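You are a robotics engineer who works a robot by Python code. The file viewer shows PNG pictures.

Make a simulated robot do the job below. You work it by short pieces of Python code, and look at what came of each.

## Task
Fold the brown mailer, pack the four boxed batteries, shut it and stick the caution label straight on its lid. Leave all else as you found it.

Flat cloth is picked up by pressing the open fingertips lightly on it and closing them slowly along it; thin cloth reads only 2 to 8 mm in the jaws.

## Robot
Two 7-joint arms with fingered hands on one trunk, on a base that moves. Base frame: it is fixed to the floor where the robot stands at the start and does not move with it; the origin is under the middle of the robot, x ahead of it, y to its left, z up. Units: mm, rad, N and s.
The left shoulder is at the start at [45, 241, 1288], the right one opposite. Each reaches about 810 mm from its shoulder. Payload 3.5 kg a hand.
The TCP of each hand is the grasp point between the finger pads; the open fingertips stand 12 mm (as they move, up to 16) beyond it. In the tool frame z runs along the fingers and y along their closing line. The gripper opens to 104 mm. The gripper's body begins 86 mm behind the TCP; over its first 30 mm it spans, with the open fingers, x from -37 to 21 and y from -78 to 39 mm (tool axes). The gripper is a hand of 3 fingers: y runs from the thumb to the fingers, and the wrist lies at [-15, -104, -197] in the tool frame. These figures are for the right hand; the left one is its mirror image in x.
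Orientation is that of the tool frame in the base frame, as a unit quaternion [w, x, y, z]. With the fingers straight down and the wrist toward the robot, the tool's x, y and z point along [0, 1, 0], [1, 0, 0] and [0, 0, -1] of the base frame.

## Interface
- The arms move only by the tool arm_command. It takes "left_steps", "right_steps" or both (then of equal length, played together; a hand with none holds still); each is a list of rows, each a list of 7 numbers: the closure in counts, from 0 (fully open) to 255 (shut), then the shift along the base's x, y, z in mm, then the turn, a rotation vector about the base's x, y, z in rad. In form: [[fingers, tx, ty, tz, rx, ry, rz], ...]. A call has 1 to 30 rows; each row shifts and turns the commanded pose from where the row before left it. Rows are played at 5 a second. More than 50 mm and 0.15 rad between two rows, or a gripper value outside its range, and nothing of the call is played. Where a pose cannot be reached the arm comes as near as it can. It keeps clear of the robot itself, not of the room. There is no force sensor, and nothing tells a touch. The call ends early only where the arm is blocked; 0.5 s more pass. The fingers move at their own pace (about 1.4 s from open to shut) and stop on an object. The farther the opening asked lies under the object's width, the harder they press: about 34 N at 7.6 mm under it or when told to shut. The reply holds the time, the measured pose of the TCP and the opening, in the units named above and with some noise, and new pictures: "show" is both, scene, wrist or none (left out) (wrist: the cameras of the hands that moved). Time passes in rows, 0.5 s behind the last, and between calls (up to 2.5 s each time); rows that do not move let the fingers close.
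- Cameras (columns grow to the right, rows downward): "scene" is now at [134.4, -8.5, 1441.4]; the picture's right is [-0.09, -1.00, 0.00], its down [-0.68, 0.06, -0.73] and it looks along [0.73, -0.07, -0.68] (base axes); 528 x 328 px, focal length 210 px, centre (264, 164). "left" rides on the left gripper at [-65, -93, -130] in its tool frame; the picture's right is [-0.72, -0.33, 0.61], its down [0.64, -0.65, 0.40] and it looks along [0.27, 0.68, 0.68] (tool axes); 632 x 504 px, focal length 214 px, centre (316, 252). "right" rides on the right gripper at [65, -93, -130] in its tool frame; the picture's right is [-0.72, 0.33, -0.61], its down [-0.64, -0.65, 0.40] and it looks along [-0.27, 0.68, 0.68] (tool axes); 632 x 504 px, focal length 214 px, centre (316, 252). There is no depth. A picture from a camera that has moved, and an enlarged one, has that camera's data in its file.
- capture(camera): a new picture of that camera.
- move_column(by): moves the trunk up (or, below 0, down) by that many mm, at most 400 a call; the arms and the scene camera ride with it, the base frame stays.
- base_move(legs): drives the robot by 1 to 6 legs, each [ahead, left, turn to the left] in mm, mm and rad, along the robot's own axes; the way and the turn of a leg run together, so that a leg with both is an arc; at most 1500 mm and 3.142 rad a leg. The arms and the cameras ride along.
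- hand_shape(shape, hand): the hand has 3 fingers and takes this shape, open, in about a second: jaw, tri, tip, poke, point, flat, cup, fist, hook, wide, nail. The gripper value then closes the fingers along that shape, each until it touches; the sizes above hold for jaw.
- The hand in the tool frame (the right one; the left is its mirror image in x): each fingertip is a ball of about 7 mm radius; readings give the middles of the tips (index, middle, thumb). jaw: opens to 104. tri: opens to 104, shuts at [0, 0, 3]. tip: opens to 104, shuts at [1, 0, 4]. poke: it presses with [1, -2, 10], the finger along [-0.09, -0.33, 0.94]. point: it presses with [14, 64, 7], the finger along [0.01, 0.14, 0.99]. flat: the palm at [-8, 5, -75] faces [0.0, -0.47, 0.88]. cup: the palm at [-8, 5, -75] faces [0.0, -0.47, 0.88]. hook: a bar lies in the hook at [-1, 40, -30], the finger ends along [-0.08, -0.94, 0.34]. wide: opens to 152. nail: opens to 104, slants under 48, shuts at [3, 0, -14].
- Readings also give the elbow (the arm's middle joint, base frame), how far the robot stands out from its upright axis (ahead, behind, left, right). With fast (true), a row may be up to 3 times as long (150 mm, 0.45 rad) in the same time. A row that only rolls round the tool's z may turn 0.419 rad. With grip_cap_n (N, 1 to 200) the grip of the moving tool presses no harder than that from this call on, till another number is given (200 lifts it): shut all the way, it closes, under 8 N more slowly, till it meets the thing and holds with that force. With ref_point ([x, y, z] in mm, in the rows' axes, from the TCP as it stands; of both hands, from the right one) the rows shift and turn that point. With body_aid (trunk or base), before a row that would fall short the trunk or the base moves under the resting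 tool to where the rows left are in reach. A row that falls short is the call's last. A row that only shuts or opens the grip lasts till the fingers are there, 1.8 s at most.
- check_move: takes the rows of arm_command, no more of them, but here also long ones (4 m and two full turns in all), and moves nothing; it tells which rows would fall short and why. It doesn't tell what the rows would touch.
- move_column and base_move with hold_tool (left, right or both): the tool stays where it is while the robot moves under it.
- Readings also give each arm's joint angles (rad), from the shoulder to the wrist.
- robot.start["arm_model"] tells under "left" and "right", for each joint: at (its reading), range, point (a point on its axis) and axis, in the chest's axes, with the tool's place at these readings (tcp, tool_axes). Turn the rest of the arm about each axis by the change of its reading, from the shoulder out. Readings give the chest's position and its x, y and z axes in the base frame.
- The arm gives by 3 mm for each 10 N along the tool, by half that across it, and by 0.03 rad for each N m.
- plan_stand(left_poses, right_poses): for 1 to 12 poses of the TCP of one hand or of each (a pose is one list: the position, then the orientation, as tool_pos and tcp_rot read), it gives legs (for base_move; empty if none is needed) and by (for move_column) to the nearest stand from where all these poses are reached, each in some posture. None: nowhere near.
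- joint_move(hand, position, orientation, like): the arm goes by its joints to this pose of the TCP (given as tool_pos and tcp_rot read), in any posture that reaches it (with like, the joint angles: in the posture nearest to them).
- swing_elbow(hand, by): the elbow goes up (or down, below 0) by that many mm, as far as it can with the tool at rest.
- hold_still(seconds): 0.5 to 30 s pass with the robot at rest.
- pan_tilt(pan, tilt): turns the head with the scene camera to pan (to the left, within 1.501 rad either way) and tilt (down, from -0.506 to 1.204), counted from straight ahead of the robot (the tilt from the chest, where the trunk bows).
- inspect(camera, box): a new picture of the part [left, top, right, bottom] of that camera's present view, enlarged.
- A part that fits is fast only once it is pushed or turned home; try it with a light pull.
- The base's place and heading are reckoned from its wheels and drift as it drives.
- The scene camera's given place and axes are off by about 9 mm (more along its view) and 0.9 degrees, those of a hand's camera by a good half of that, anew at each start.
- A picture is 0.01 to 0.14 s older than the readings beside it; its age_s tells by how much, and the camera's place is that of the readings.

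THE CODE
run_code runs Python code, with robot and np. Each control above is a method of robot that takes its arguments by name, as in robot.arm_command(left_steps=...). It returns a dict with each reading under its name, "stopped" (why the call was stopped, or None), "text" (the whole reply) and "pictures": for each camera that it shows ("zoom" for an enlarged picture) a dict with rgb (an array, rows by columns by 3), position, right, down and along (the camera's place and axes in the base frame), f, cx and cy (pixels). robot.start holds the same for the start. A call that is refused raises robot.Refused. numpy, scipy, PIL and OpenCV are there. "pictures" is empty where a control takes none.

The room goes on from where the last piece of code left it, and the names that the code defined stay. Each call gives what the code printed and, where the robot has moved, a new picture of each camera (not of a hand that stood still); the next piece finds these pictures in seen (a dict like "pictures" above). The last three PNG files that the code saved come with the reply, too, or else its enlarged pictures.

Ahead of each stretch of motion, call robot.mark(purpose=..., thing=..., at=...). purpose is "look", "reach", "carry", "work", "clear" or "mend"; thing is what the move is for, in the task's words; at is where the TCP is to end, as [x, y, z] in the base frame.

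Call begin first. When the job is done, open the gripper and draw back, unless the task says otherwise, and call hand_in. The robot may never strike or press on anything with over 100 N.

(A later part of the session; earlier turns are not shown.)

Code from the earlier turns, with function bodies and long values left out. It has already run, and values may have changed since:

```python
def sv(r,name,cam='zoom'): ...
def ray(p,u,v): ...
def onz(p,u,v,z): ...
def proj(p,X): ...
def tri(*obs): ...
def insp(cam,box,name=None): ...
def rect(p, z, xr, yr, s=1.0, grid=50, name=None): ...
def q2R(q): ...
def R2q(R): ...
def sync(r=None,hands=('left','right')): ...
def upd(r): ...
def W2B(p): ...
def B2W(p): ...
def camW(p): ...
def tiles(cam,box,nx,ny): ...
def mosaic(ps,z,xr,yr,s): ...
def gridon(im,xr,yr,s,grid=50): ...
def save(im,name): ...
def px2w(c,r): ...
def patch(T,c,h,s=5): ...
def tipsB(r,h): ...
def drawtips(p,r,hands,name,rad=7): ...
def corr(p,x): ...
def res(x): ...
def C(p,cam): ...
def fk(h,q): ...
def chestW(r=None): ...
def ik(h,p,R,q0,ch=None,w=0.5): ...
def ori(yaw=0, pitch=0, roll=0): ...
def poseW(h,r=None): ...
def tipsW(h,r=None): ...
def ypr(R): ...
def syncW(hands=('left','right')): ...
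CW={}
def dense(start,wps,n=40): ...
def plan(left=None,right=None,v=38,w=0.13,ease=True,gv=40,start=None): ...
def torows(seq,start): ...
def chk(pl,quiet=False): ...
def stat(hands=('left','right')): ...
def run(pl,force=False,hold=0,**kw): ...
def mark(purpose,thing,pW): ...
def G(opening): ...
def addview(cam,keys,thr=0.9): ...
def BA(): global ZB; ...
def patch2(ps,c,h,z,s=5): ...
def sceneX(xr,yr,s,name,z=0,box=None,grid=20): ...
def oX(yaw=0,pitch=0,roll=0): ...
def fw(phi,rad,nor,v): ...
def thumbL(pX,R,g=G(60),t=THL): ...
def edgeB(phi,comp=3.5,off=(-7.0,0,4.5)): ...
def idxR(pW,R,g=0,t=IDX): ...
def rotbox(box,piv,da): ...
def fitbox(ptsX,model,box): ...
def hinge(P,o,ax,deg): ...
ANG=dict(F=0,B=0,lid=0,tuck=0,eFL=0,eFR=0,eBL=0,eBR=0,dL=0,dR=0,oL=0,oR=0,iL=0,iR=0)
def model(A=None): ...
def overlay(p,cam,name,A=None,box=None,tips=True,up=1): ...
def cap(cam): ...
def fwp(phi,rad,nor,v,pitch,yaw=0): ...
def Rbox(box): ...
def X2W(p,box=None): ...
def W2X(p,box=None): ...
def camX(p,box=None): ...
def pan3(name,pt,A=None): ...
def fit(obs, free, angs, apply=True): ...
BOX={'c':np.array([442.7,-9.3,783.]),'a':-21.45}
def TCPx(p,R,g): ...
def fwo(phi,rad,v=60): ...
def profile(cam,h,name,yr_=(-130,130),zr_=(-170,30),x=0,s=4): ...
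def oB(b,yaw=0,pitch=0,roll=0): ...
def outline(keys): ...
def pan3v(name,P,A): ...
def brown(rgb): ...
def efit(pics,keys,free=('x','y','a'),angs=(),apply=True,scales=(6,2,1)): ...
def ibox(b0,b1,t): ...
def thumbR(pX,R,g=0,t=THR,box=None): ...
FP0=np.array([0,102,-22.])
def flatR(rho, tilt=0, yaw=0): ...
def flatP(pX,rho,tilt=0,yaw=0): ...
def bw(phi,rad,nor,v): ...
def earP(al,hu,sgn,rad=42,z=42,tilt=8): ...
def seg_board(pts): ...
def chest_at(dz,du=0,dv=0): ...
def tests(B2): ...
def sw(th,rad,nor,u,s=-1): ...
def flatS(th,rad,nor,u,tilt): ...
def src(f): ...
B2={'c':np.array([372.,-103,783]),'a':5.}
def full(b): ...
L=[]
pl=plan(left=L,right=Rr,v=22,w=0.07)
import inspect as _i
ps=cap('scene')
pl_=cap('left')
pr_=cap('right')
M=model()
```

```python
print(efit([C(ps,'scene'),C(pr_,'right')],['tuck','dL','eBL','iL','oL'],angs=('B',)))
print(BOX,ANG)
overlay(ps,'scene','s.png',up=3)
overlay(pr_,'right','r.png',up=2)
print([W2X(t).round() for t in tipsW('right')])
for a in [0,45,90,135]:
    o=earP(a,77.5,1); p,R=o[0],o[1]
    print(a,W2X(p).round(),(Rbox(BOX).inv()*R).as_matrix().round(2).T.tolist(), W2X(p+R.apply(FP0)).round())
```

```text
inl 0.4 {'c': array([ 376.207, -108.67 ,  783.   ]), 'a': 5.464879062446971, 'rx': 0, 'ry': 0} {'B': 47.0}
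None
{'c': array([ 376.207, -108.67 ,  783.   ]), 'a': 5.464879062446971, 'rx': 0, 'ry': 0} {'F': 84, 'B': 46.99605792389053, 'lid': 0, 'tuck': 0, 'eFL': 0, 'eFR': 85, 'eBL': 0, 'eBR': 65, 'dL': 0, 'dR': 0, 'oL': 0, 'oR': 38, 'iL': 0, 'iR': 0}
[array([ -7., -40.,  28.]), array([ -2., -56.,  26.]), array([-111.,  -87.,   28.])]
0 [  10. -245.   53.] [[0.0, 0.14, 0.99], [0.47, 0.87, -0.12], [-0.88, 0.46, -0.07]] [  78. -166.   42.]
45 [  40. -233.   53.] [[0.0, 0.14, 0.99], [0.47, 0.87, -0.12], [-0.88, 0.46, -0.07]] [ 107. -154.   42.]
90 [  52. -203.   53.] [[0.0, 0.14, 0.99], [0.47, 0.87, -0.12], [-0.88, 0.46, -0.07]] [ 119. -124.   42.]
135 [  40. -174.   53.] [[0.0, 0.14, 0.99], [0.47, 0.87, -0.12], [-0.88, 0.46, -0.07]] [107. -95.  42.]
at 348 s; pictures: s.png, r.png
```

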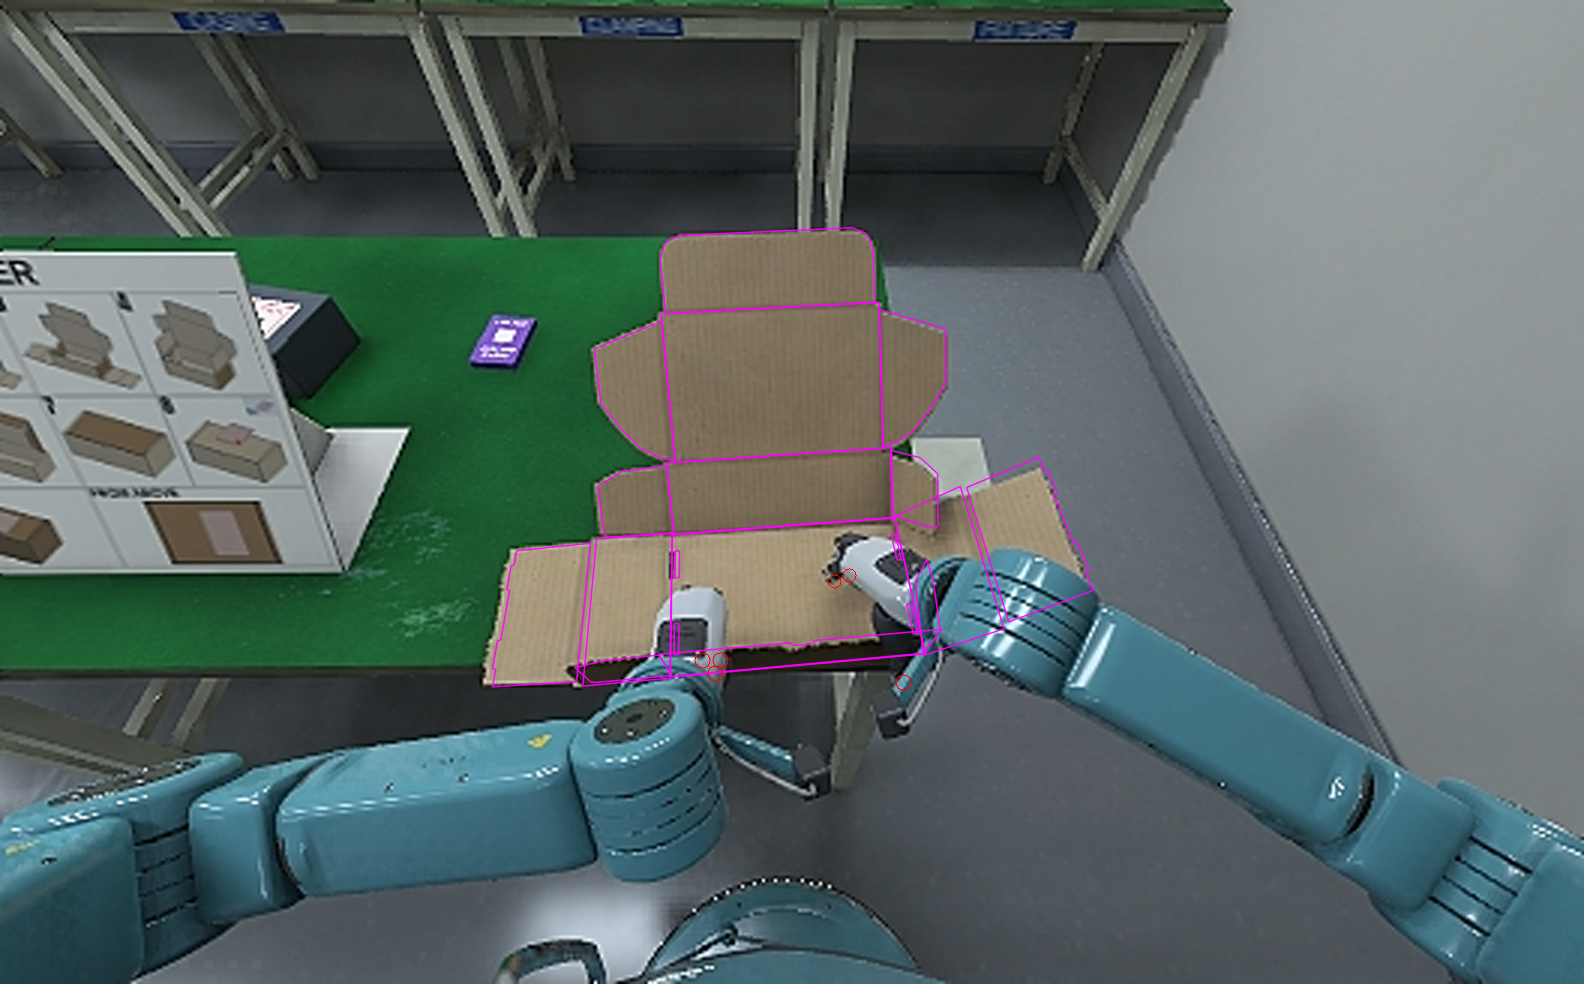

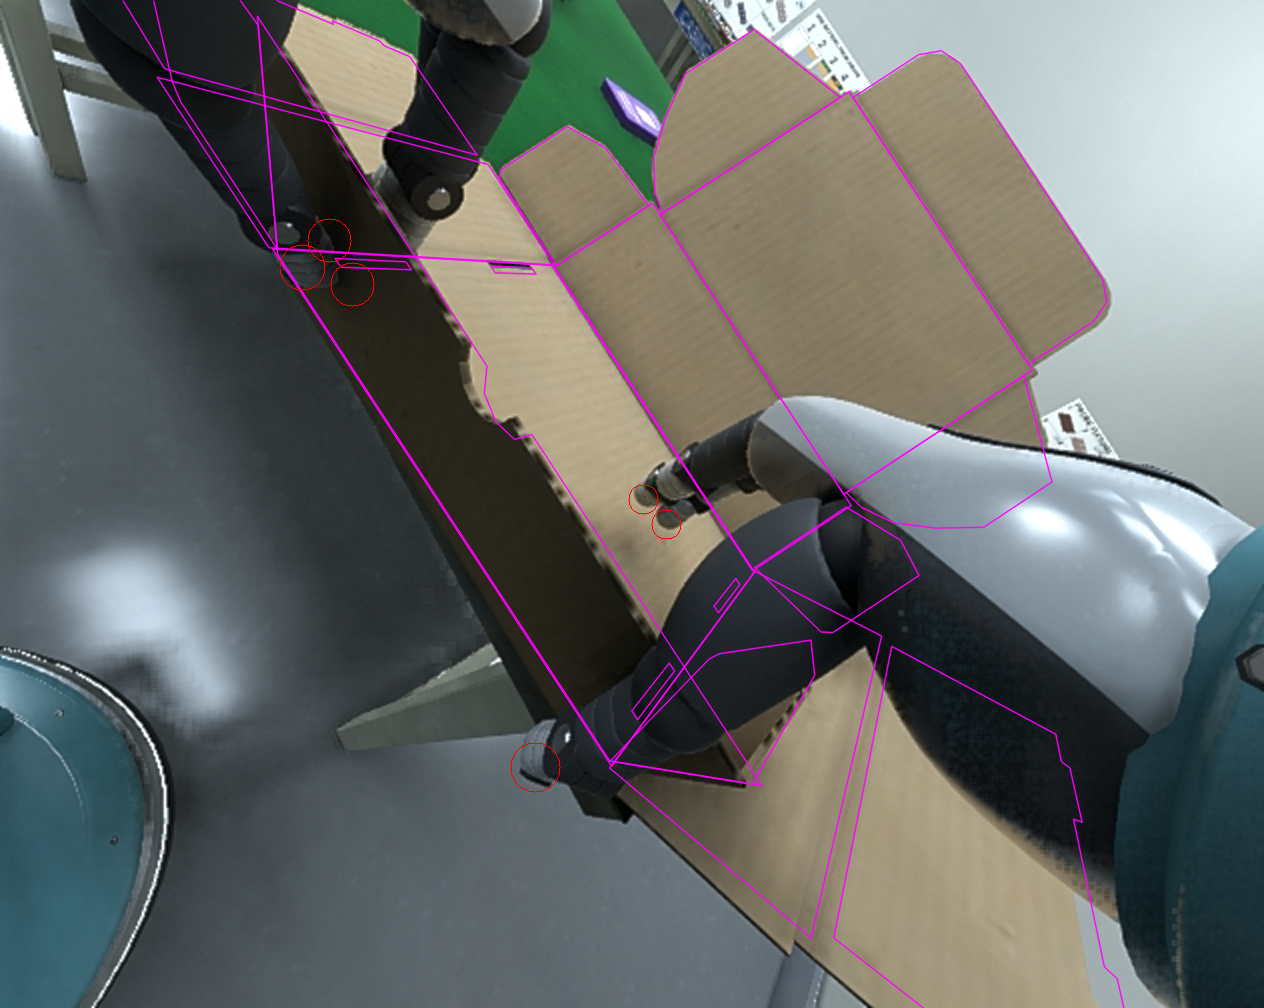

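```python
BOX.update(c=B2['c'].copy(),a=B2['a'])
efit([C(ps,'scene')],['iL','oL'],scales=(3,1))
efit([C(ps,'scene'),C(pr_,'right'),C(pl_,'left')],['tuck','dL','eBL'],free=(),angs=('B','lid'))
overlay(ps,'scene','s.png',up=3)
overlay(pr_,'right','r.png',up=2)
print([W2X(t).round() for t in tipsW('right')],[W2X(t).round() for t in tipsW('left')])
```

```text
inl 0.33 {'c': array([ 367.354, -102.723,  783.   ]), 'a': 3.8224273570471325, 'rx': 0, 'ry': 0} {}
inl 0.29 {'c': array([ 367.354, -102.723,  783.   ]), 'a': 3.8224273570471325, 'rx': 0, 'ry': 0} {'B': 47.0, 'lid': -0.4}
[array([  2., -47.,  28.]), array([  8., -63.,  26.]), array([-100.,  -97.,   28.])] [array([-73.,  62.,  36.]), array([-73.,  78.,  38.]), array([-85.,  67.,  38.])]
at 348 s; pictures: s.png, r.png
```

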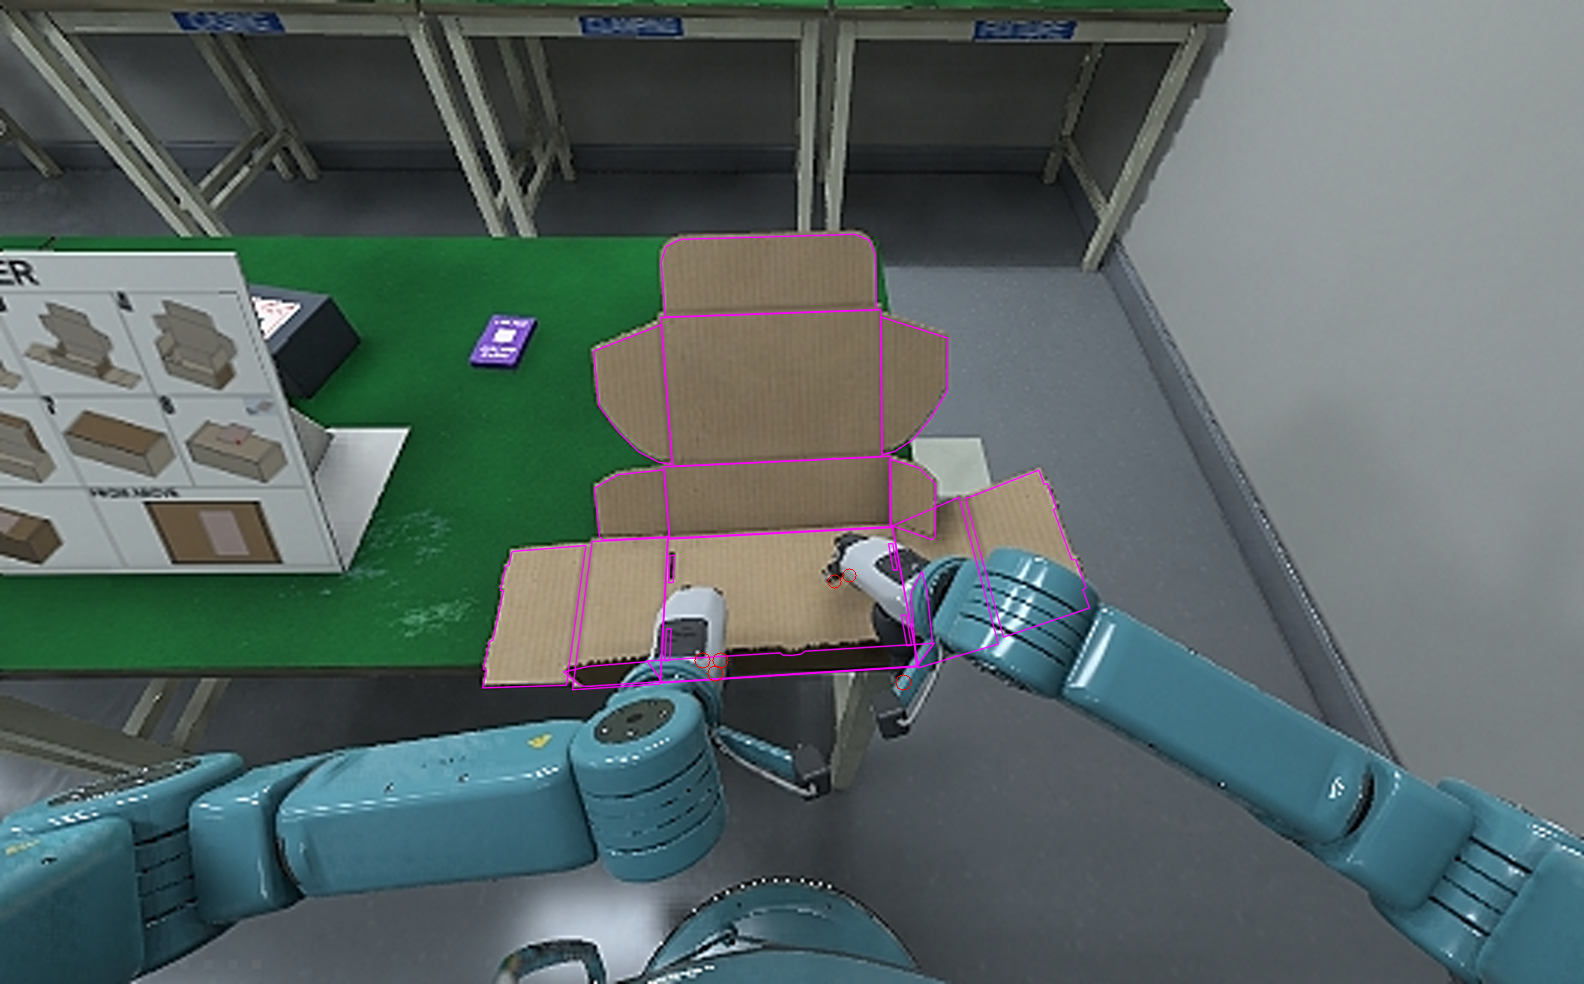

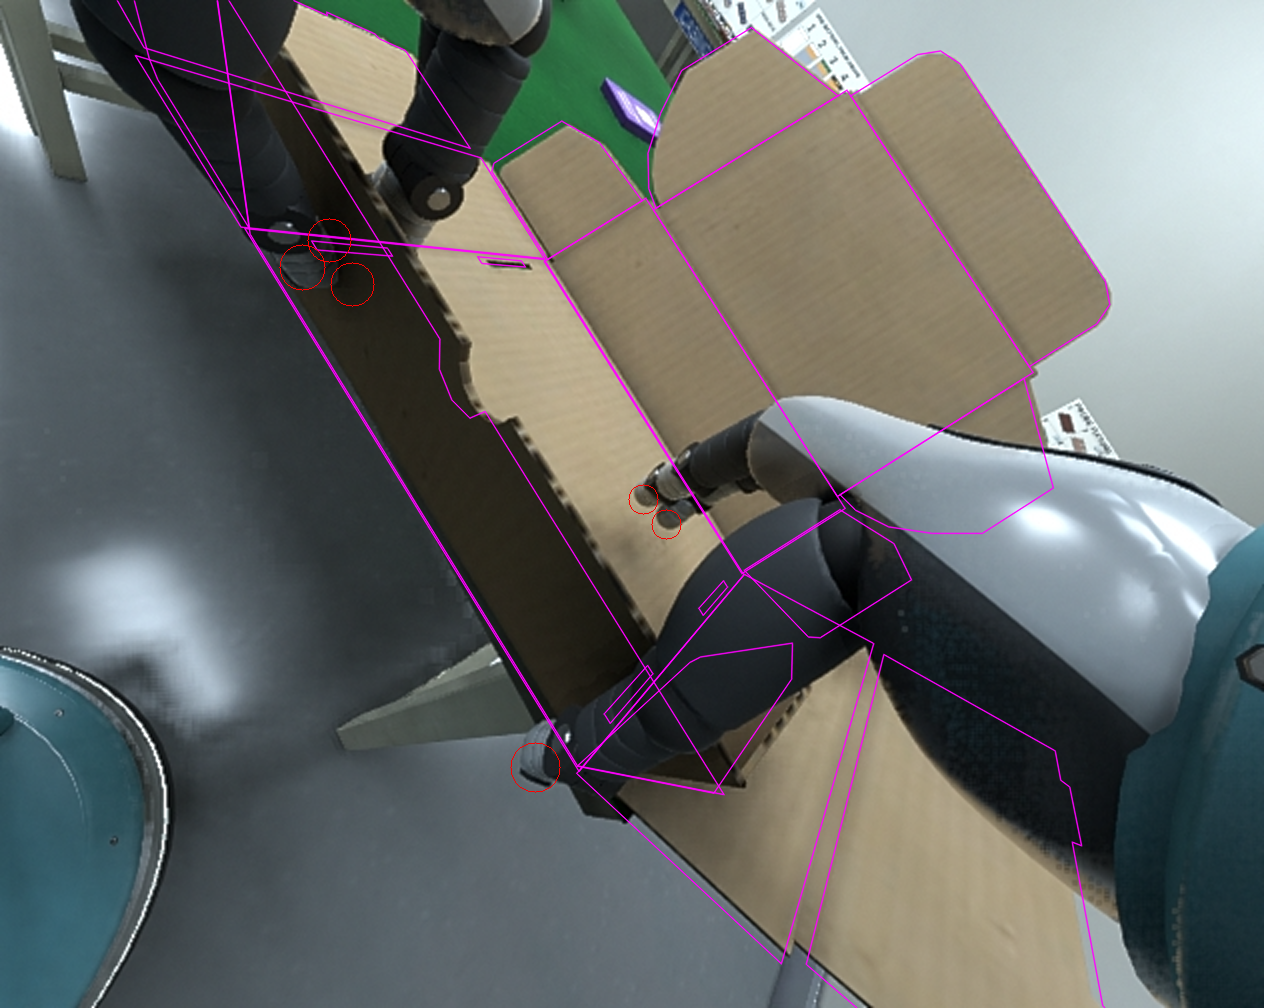

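```python
BOX.update(c=np.array([372.,-104,783]),a=4.8); ANG.update(B=47,lid=0,F=85)
print(thumbL([-100,125,45],oX(-20)))
pinR=(X2W([-62,-71,5]),oX(22),0)
pl1=plan(right=[pinR],v=12)
st={'left':CW['left'],'right':pinR}
def earF(al,rad=45,z=52,off=10):
    a=np.radians(al); e=np.array([np.sin(a),np.cos(a),0]); m=np.array([-np.cos(a),np.sin(a),0])
    return np.array([-83,118.5,z])+rad*e+off*m
L=[(CW['left'][0],CW['left'][1],G(22)),thumbL([-108,120,46],oX(-20,3)),thumbL([-97,160,52],oX(-40))]
L+=[thumbL(earF(a),oX(-45)) for a in (15,30,50,70,90,110,125,138)]
pl2=plan(left=L,v=24)
print(len(pl1['right']),len(pl2['left']))
print(chk(pl1),chk(pl2))
```

```text
(array([297.184,   2.501, 831.   ]), Rotation.from_matrix(array([[ 0.262,  0.965,  0.   ],
                            [ 0.965, -0.262,  0.   ],
                            [ 0.   ,  0.   , -1.   ]])), 107.8846153846154)
4 13
check: every row is in reach
right fingertips at the last pose, as now bent (base frame): [[557.0, -636.0, 785.0], [567.0, -649.0, 784.0], [474.0, -713.0, 787.0]]
check: every row is in reach
left fingertips at the last pose, as now bent (base frame): [[515.0, -541.0, 834.0], [524.0, -526.0, 834.0], [507.0, -531.0, 836.0]]
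True True
at 351 s; pictures: scene
```

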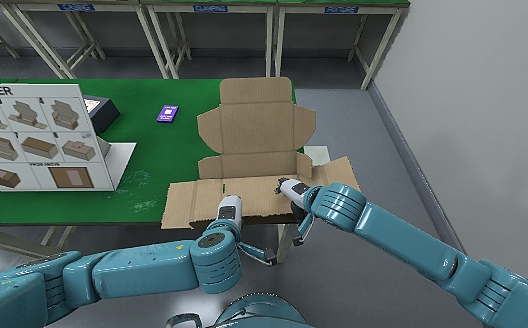

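```python
mark('work','hold the mailer down',pinR[0])
run(pl1)
mark('work','fold the left front ear of the mailer',L[-1][0])
pl2=plan(left=L,v=24)
run(pl2)
ANG['eFL']=136
ps=cap('scene'); pl_=cap('left'); pr_=cap('right')
overlay(ps,'scene','s.png',up=3)
overlay(pl_,'left','l.png',up=2)
overlay(pr_,'right','r.png',up=2)
```

```text
right p [ 318.6 -179.5  793.9] ypr [26.8  0.9  0. ] err [2.4 0.5 5.9] rot err [ 0.4 -0.8 -0. ] open 93.0 tips [[5.8, 58.7, 2.7], [-11.1, 58.3, 4.0], [1.2, -55.2, 0.6]] q [ 0.41  0.56 -0.98  2.09  0.17 -1.21  0.66] elbow [  87. -482.  965.]
left p [348.5 -40.3 837.8] ypr [-40.1   0.    0.3] err [ 1.5 -0.2 -0.2] rot err [ 0.2 -0.2  0.1] open 58.5 tips [[-6.5, 36.2, 3.4], [11.0, 37.3, 4.1], [1.1, -37.2, 2.0]] q [ 0.96  0.67 -1.39  2.05  0.53 -1.06  0.74] elbow [ 189.  300. 1052.]
at 358 s; pictures: scene, right, left, s.png, l.png, r.png
```

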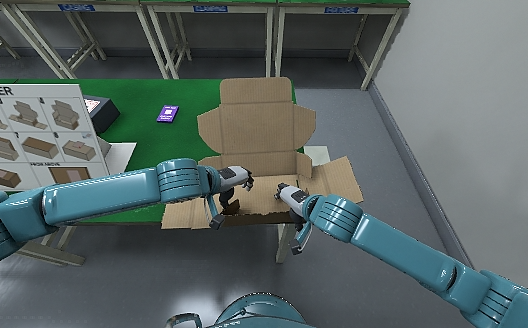

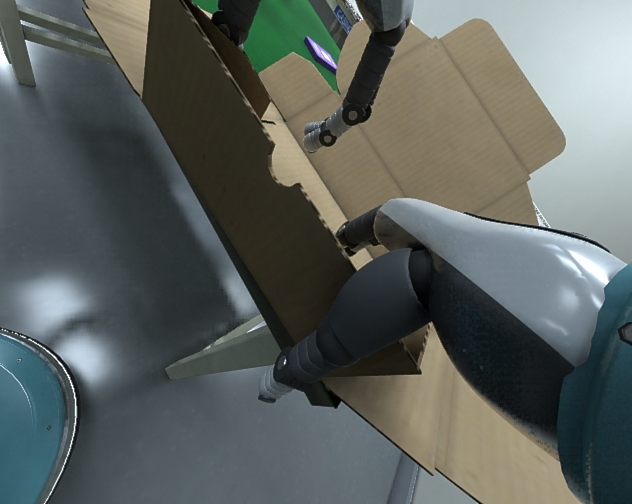

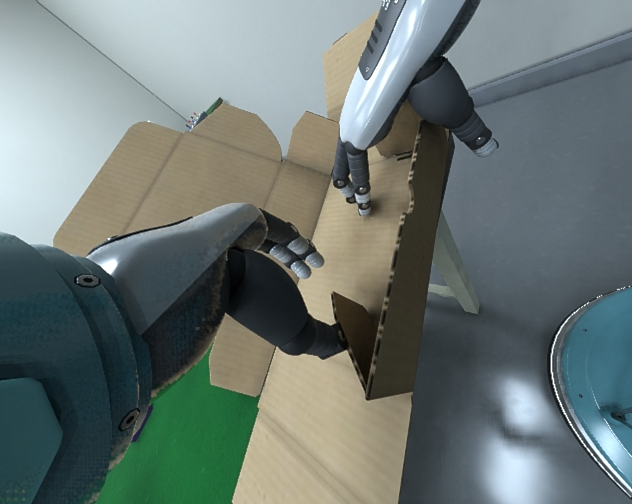

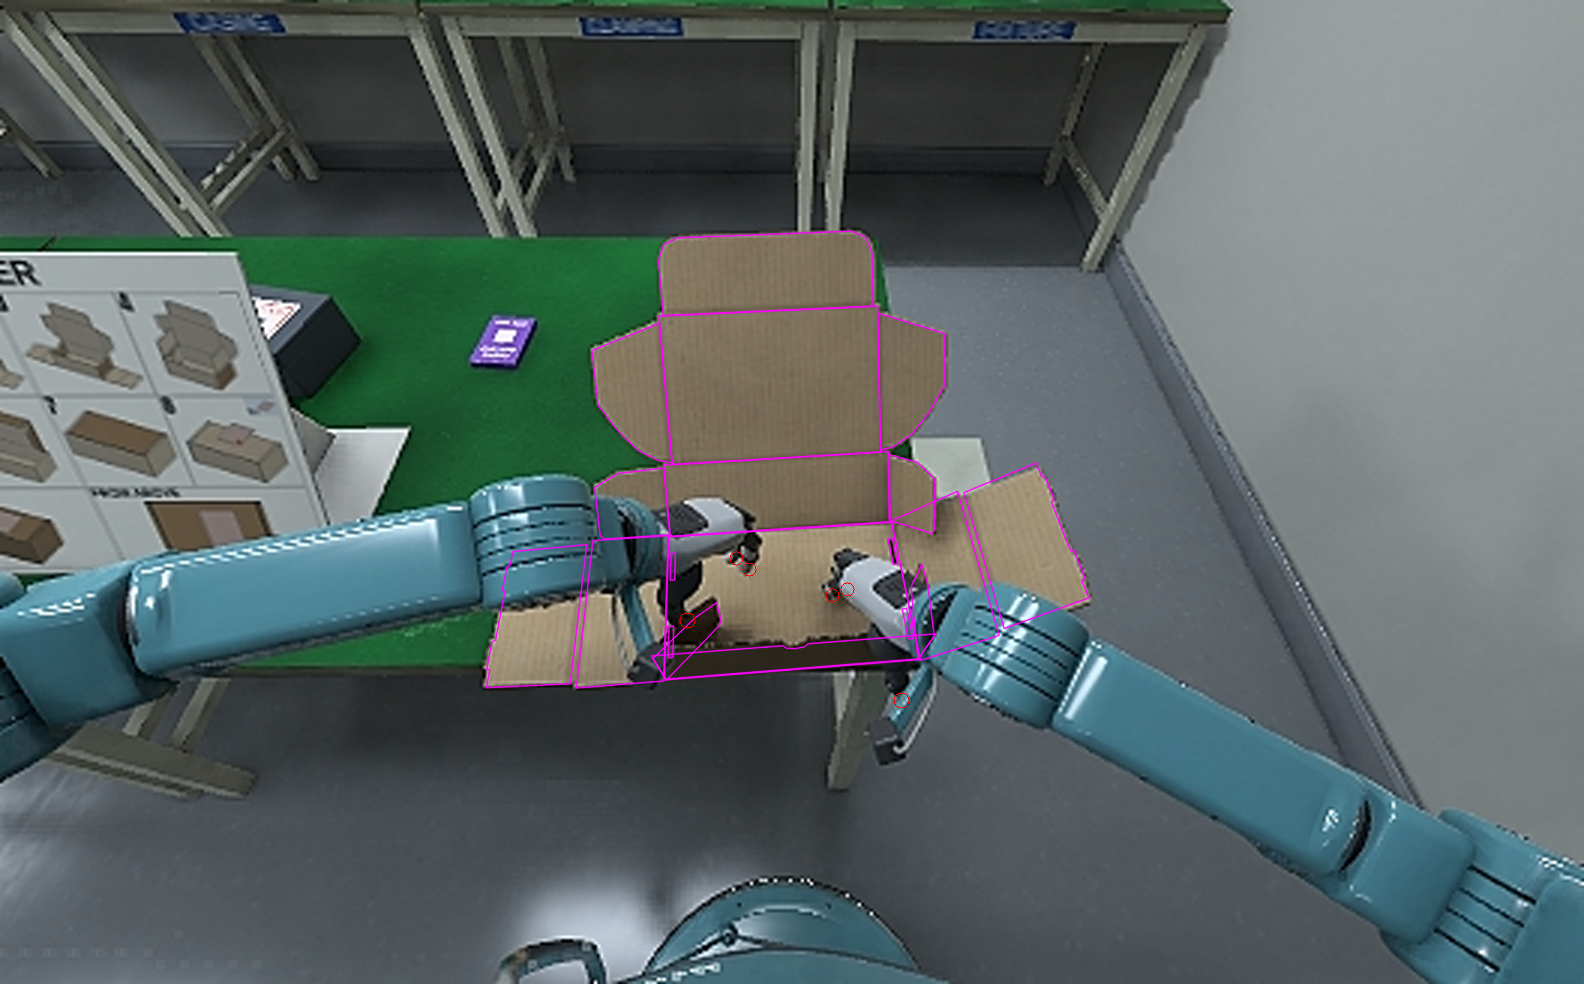

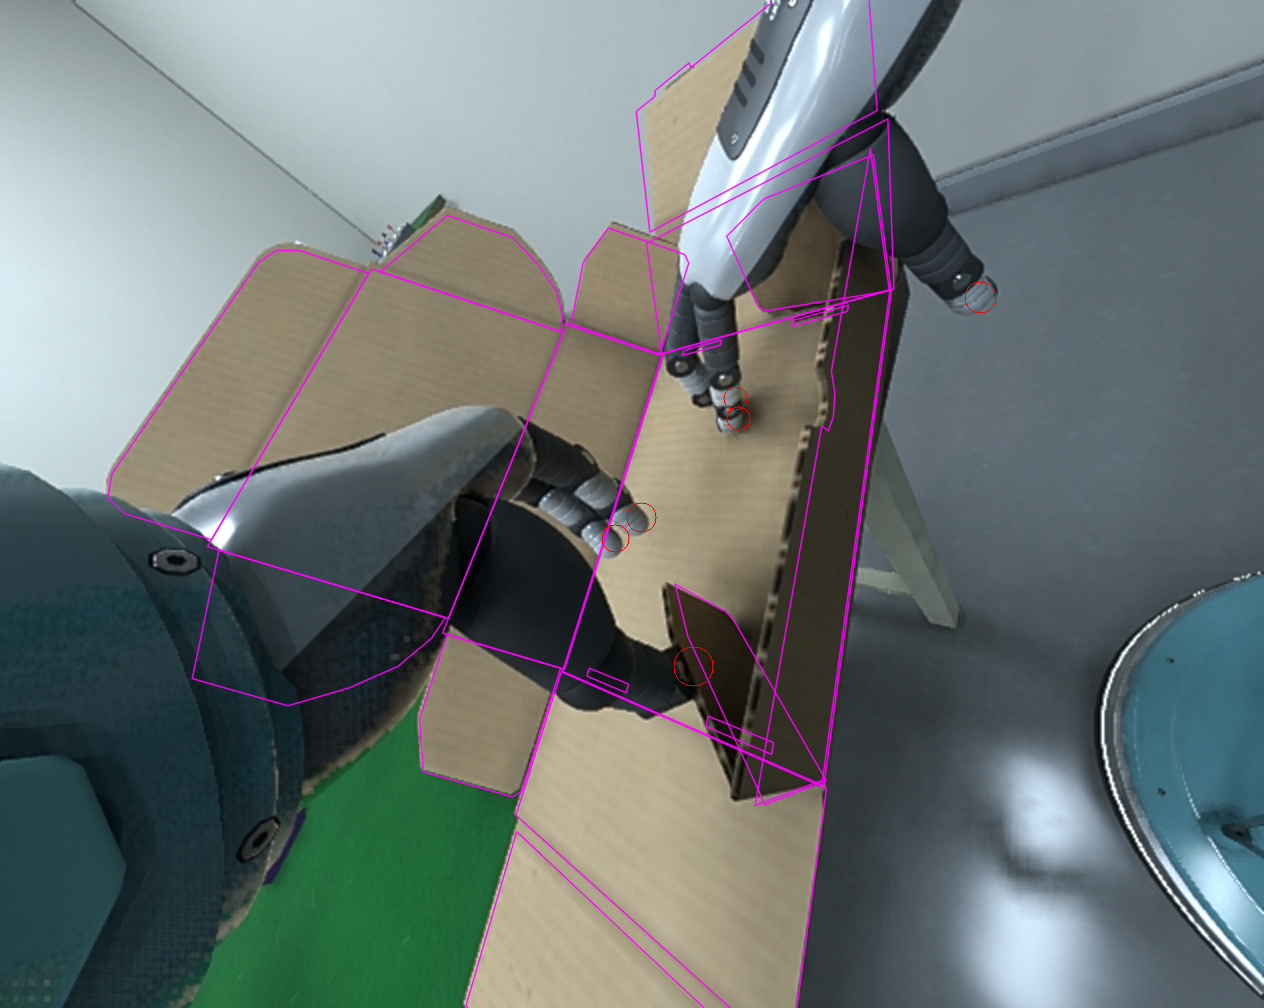

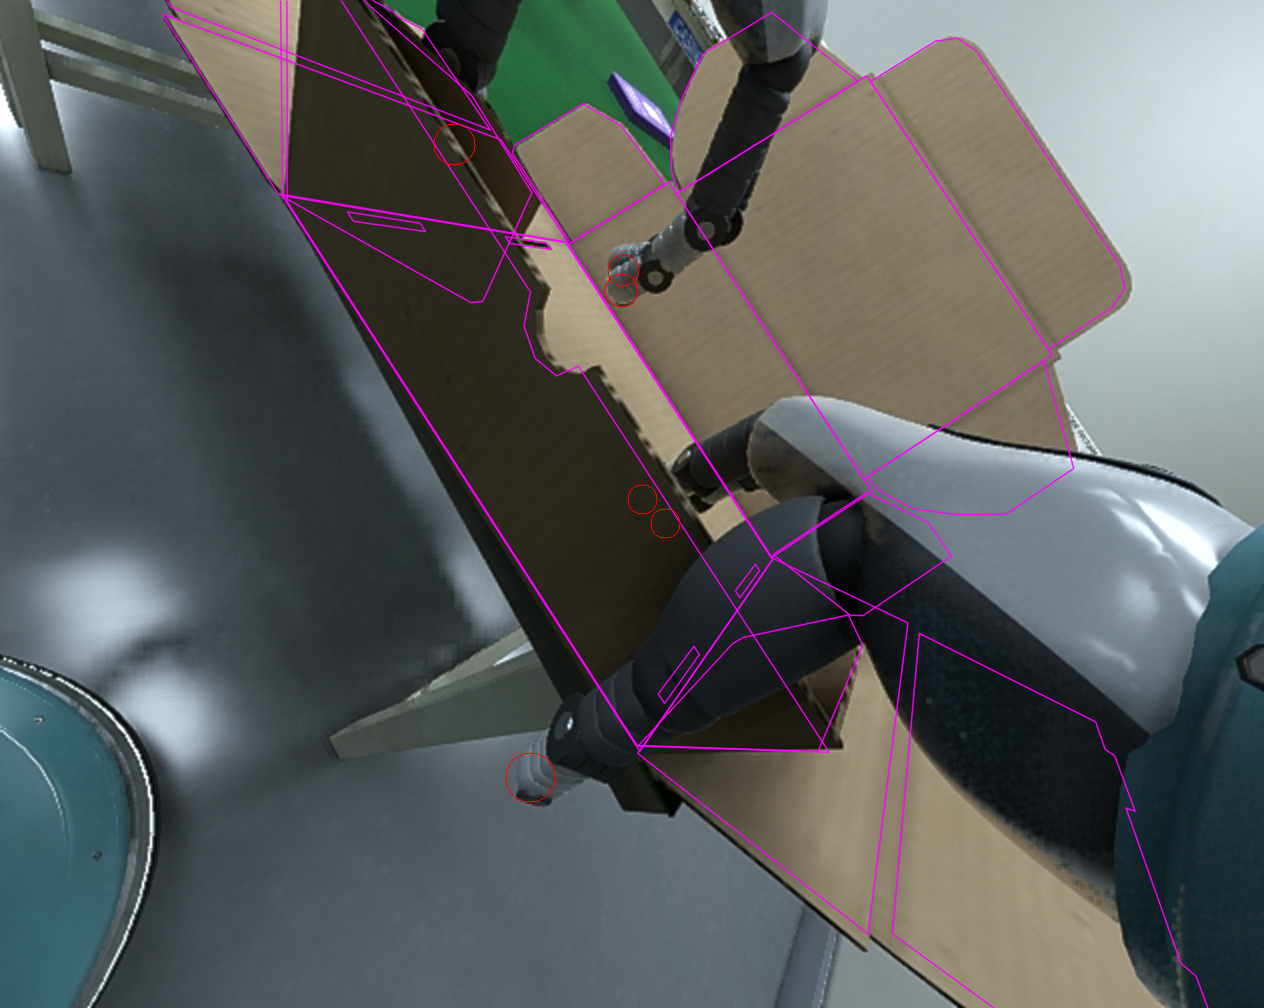

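```python
FT=np.array([2.2,37,3.8])
def fingL(pX,R,g=G(60),t=FT): return (X2W(pX)-R.apply(t),R,g)
upd(robot.hold_still(seconds=8))
R1=oX(-45,12)
L=[thumbL([-18,132,72],oX(-45,3)),fingL([105,172,80],R1),fingL([140,181,68],R1),fingL([143,181,36],R1)]
pl=plan(left=L,v=36)
mark('reach','left back ear of the mailer',L[-1][0])
run(pl)
ANG.update(eFL=75,F=90)
ps=cap('scene'); pl_=cap('left'); pr_=cap('right')
overlay(ps,'scene','s.png',up=3)
overlay(pl_,'left','l.png',up=2)
overlay(pr_,'right','r.png',up=2)
```

```text
left p [468.4 110.3 814.7] ypr [-40.4  12.2  -0. ] err [-1.3 -0.2 -0.3] rot err [-0.1 -0.2 -0.2] open 60.8 tips [[-6.5, 36.2, 3.4], [11.0, 37.3, 4.1], [-0.5, -38.2, 3.3]] q [ 1.08  0.92 -1.48  1.58  1.15 -0.33  0.04] elbow [ 158.  361. 1099.]
at 372 s; pictures: scene, right, left, s.png, l.png, r.png
```

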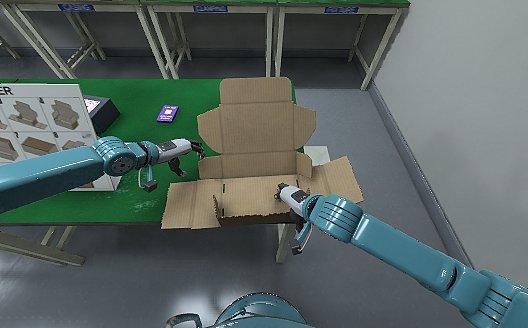

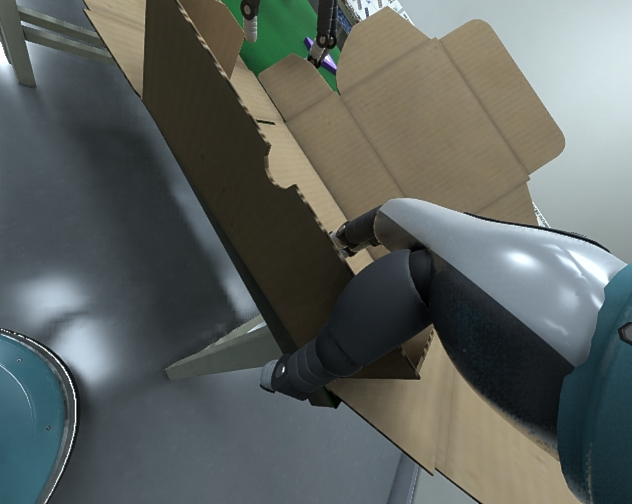

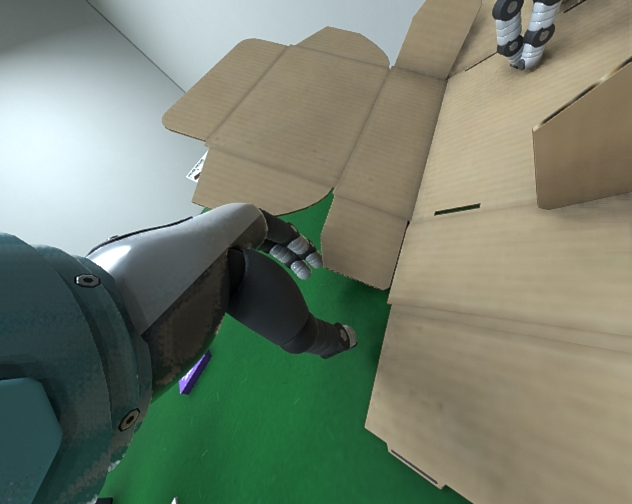

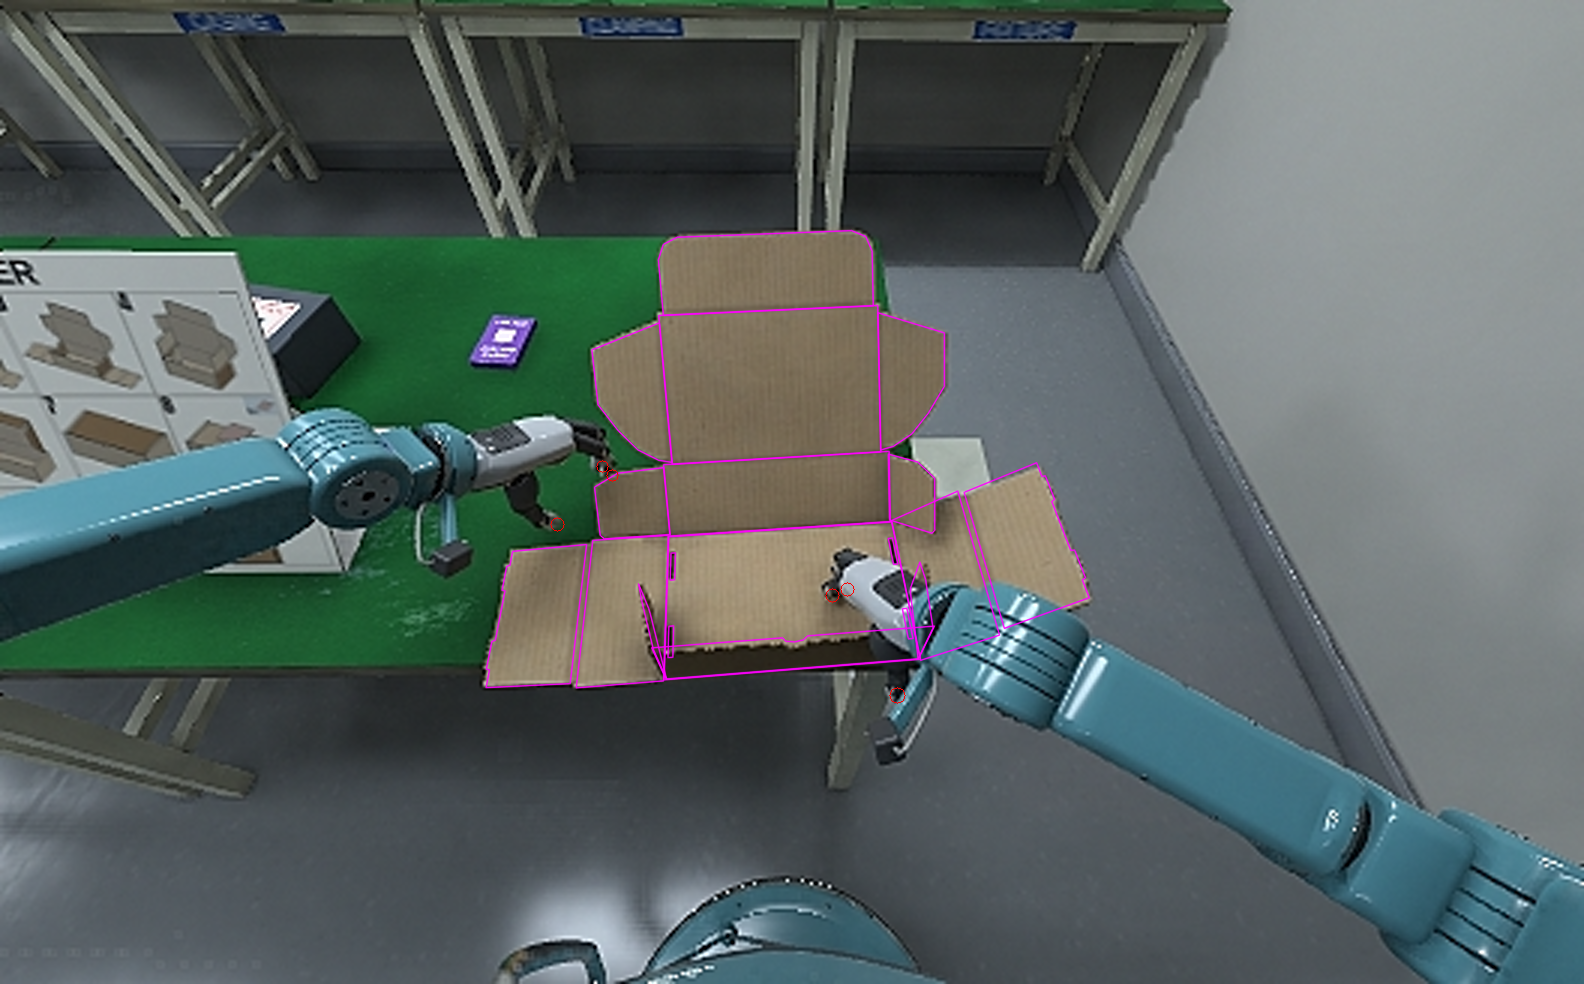

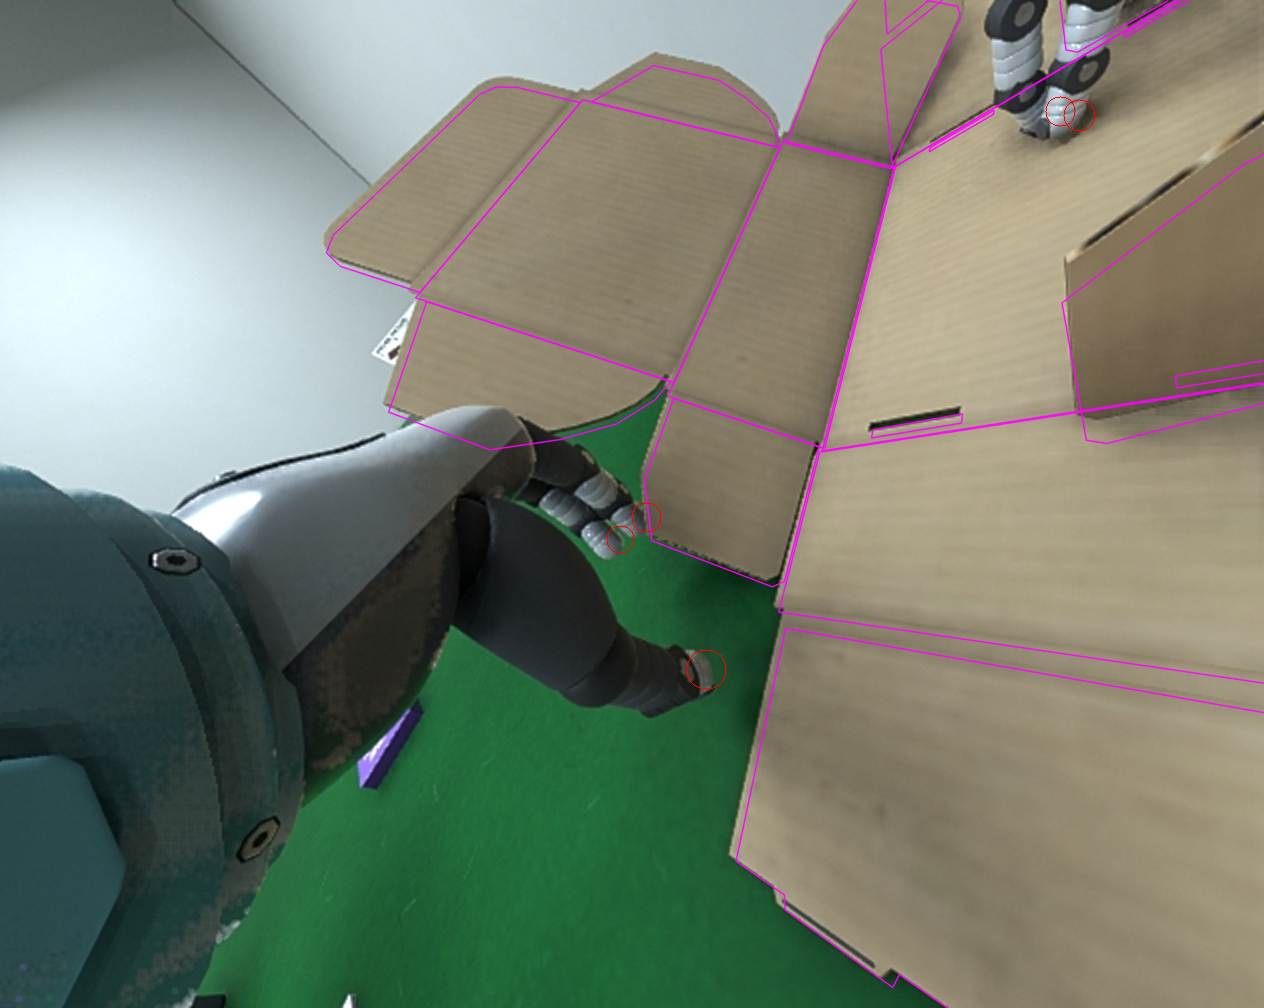

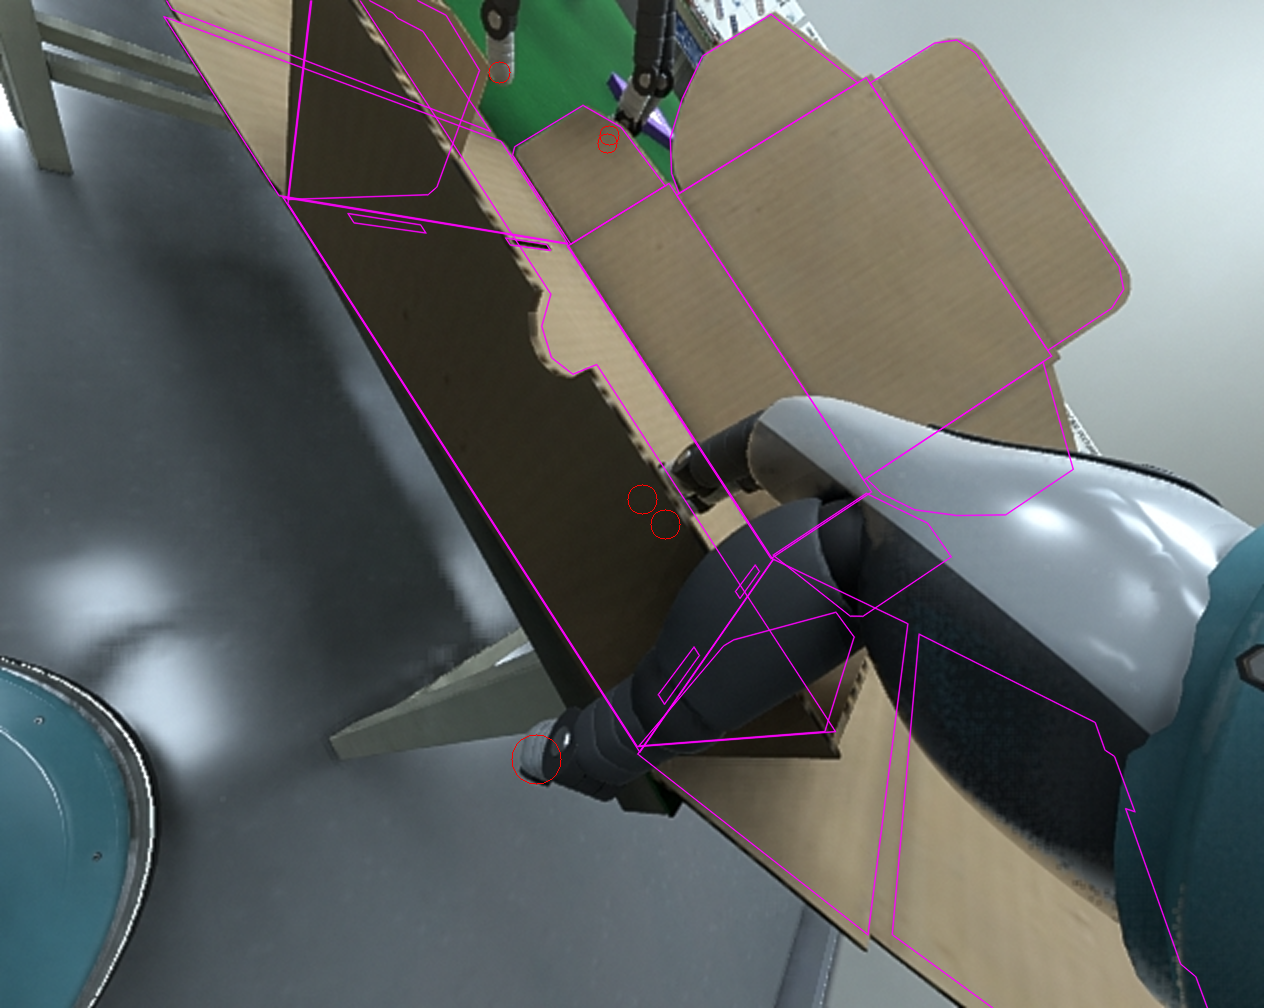

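```python
L=[fingL(p,R1) for p in [(128,172,38),(108,166,42),(88,156,50),(78,138,55),(76,115,58),(77,88,58)]]
pl=plan(left=L,v=20)
mark('work','fold the left back ear of the mailer',L[-1][0])
run(pl)
ANG.update(eBL=136,eFL=78,F=87)
ps=cap('scene'); pl_=cap('left'); pr_=cap('right')
overlay(ps,'scene','s.png',up=3)
overlay(pl_,'left','l.png',up=2)
overlay(pr_,'right','r.png',up=2)
```

```text
left p [413.6  12.5 835.6] ypr [-40.2  12.3   0.1] err [ 1.9  0.2 -1.4] rot err [-0.1 -0.2 -0. ] open 61.8 tips [[-5.6, 37.5, 3.6], [11.0, 37.3, 4.1], [-0.5, -38.2, 3.3]] q [ 0.86  0.82 -1.25  1.92  0.55 -0.67  0.55] elbow [ 152.  342. 1055.]
at 378 s; pictures: scene, right, left, s.png, l.png, r.png
```

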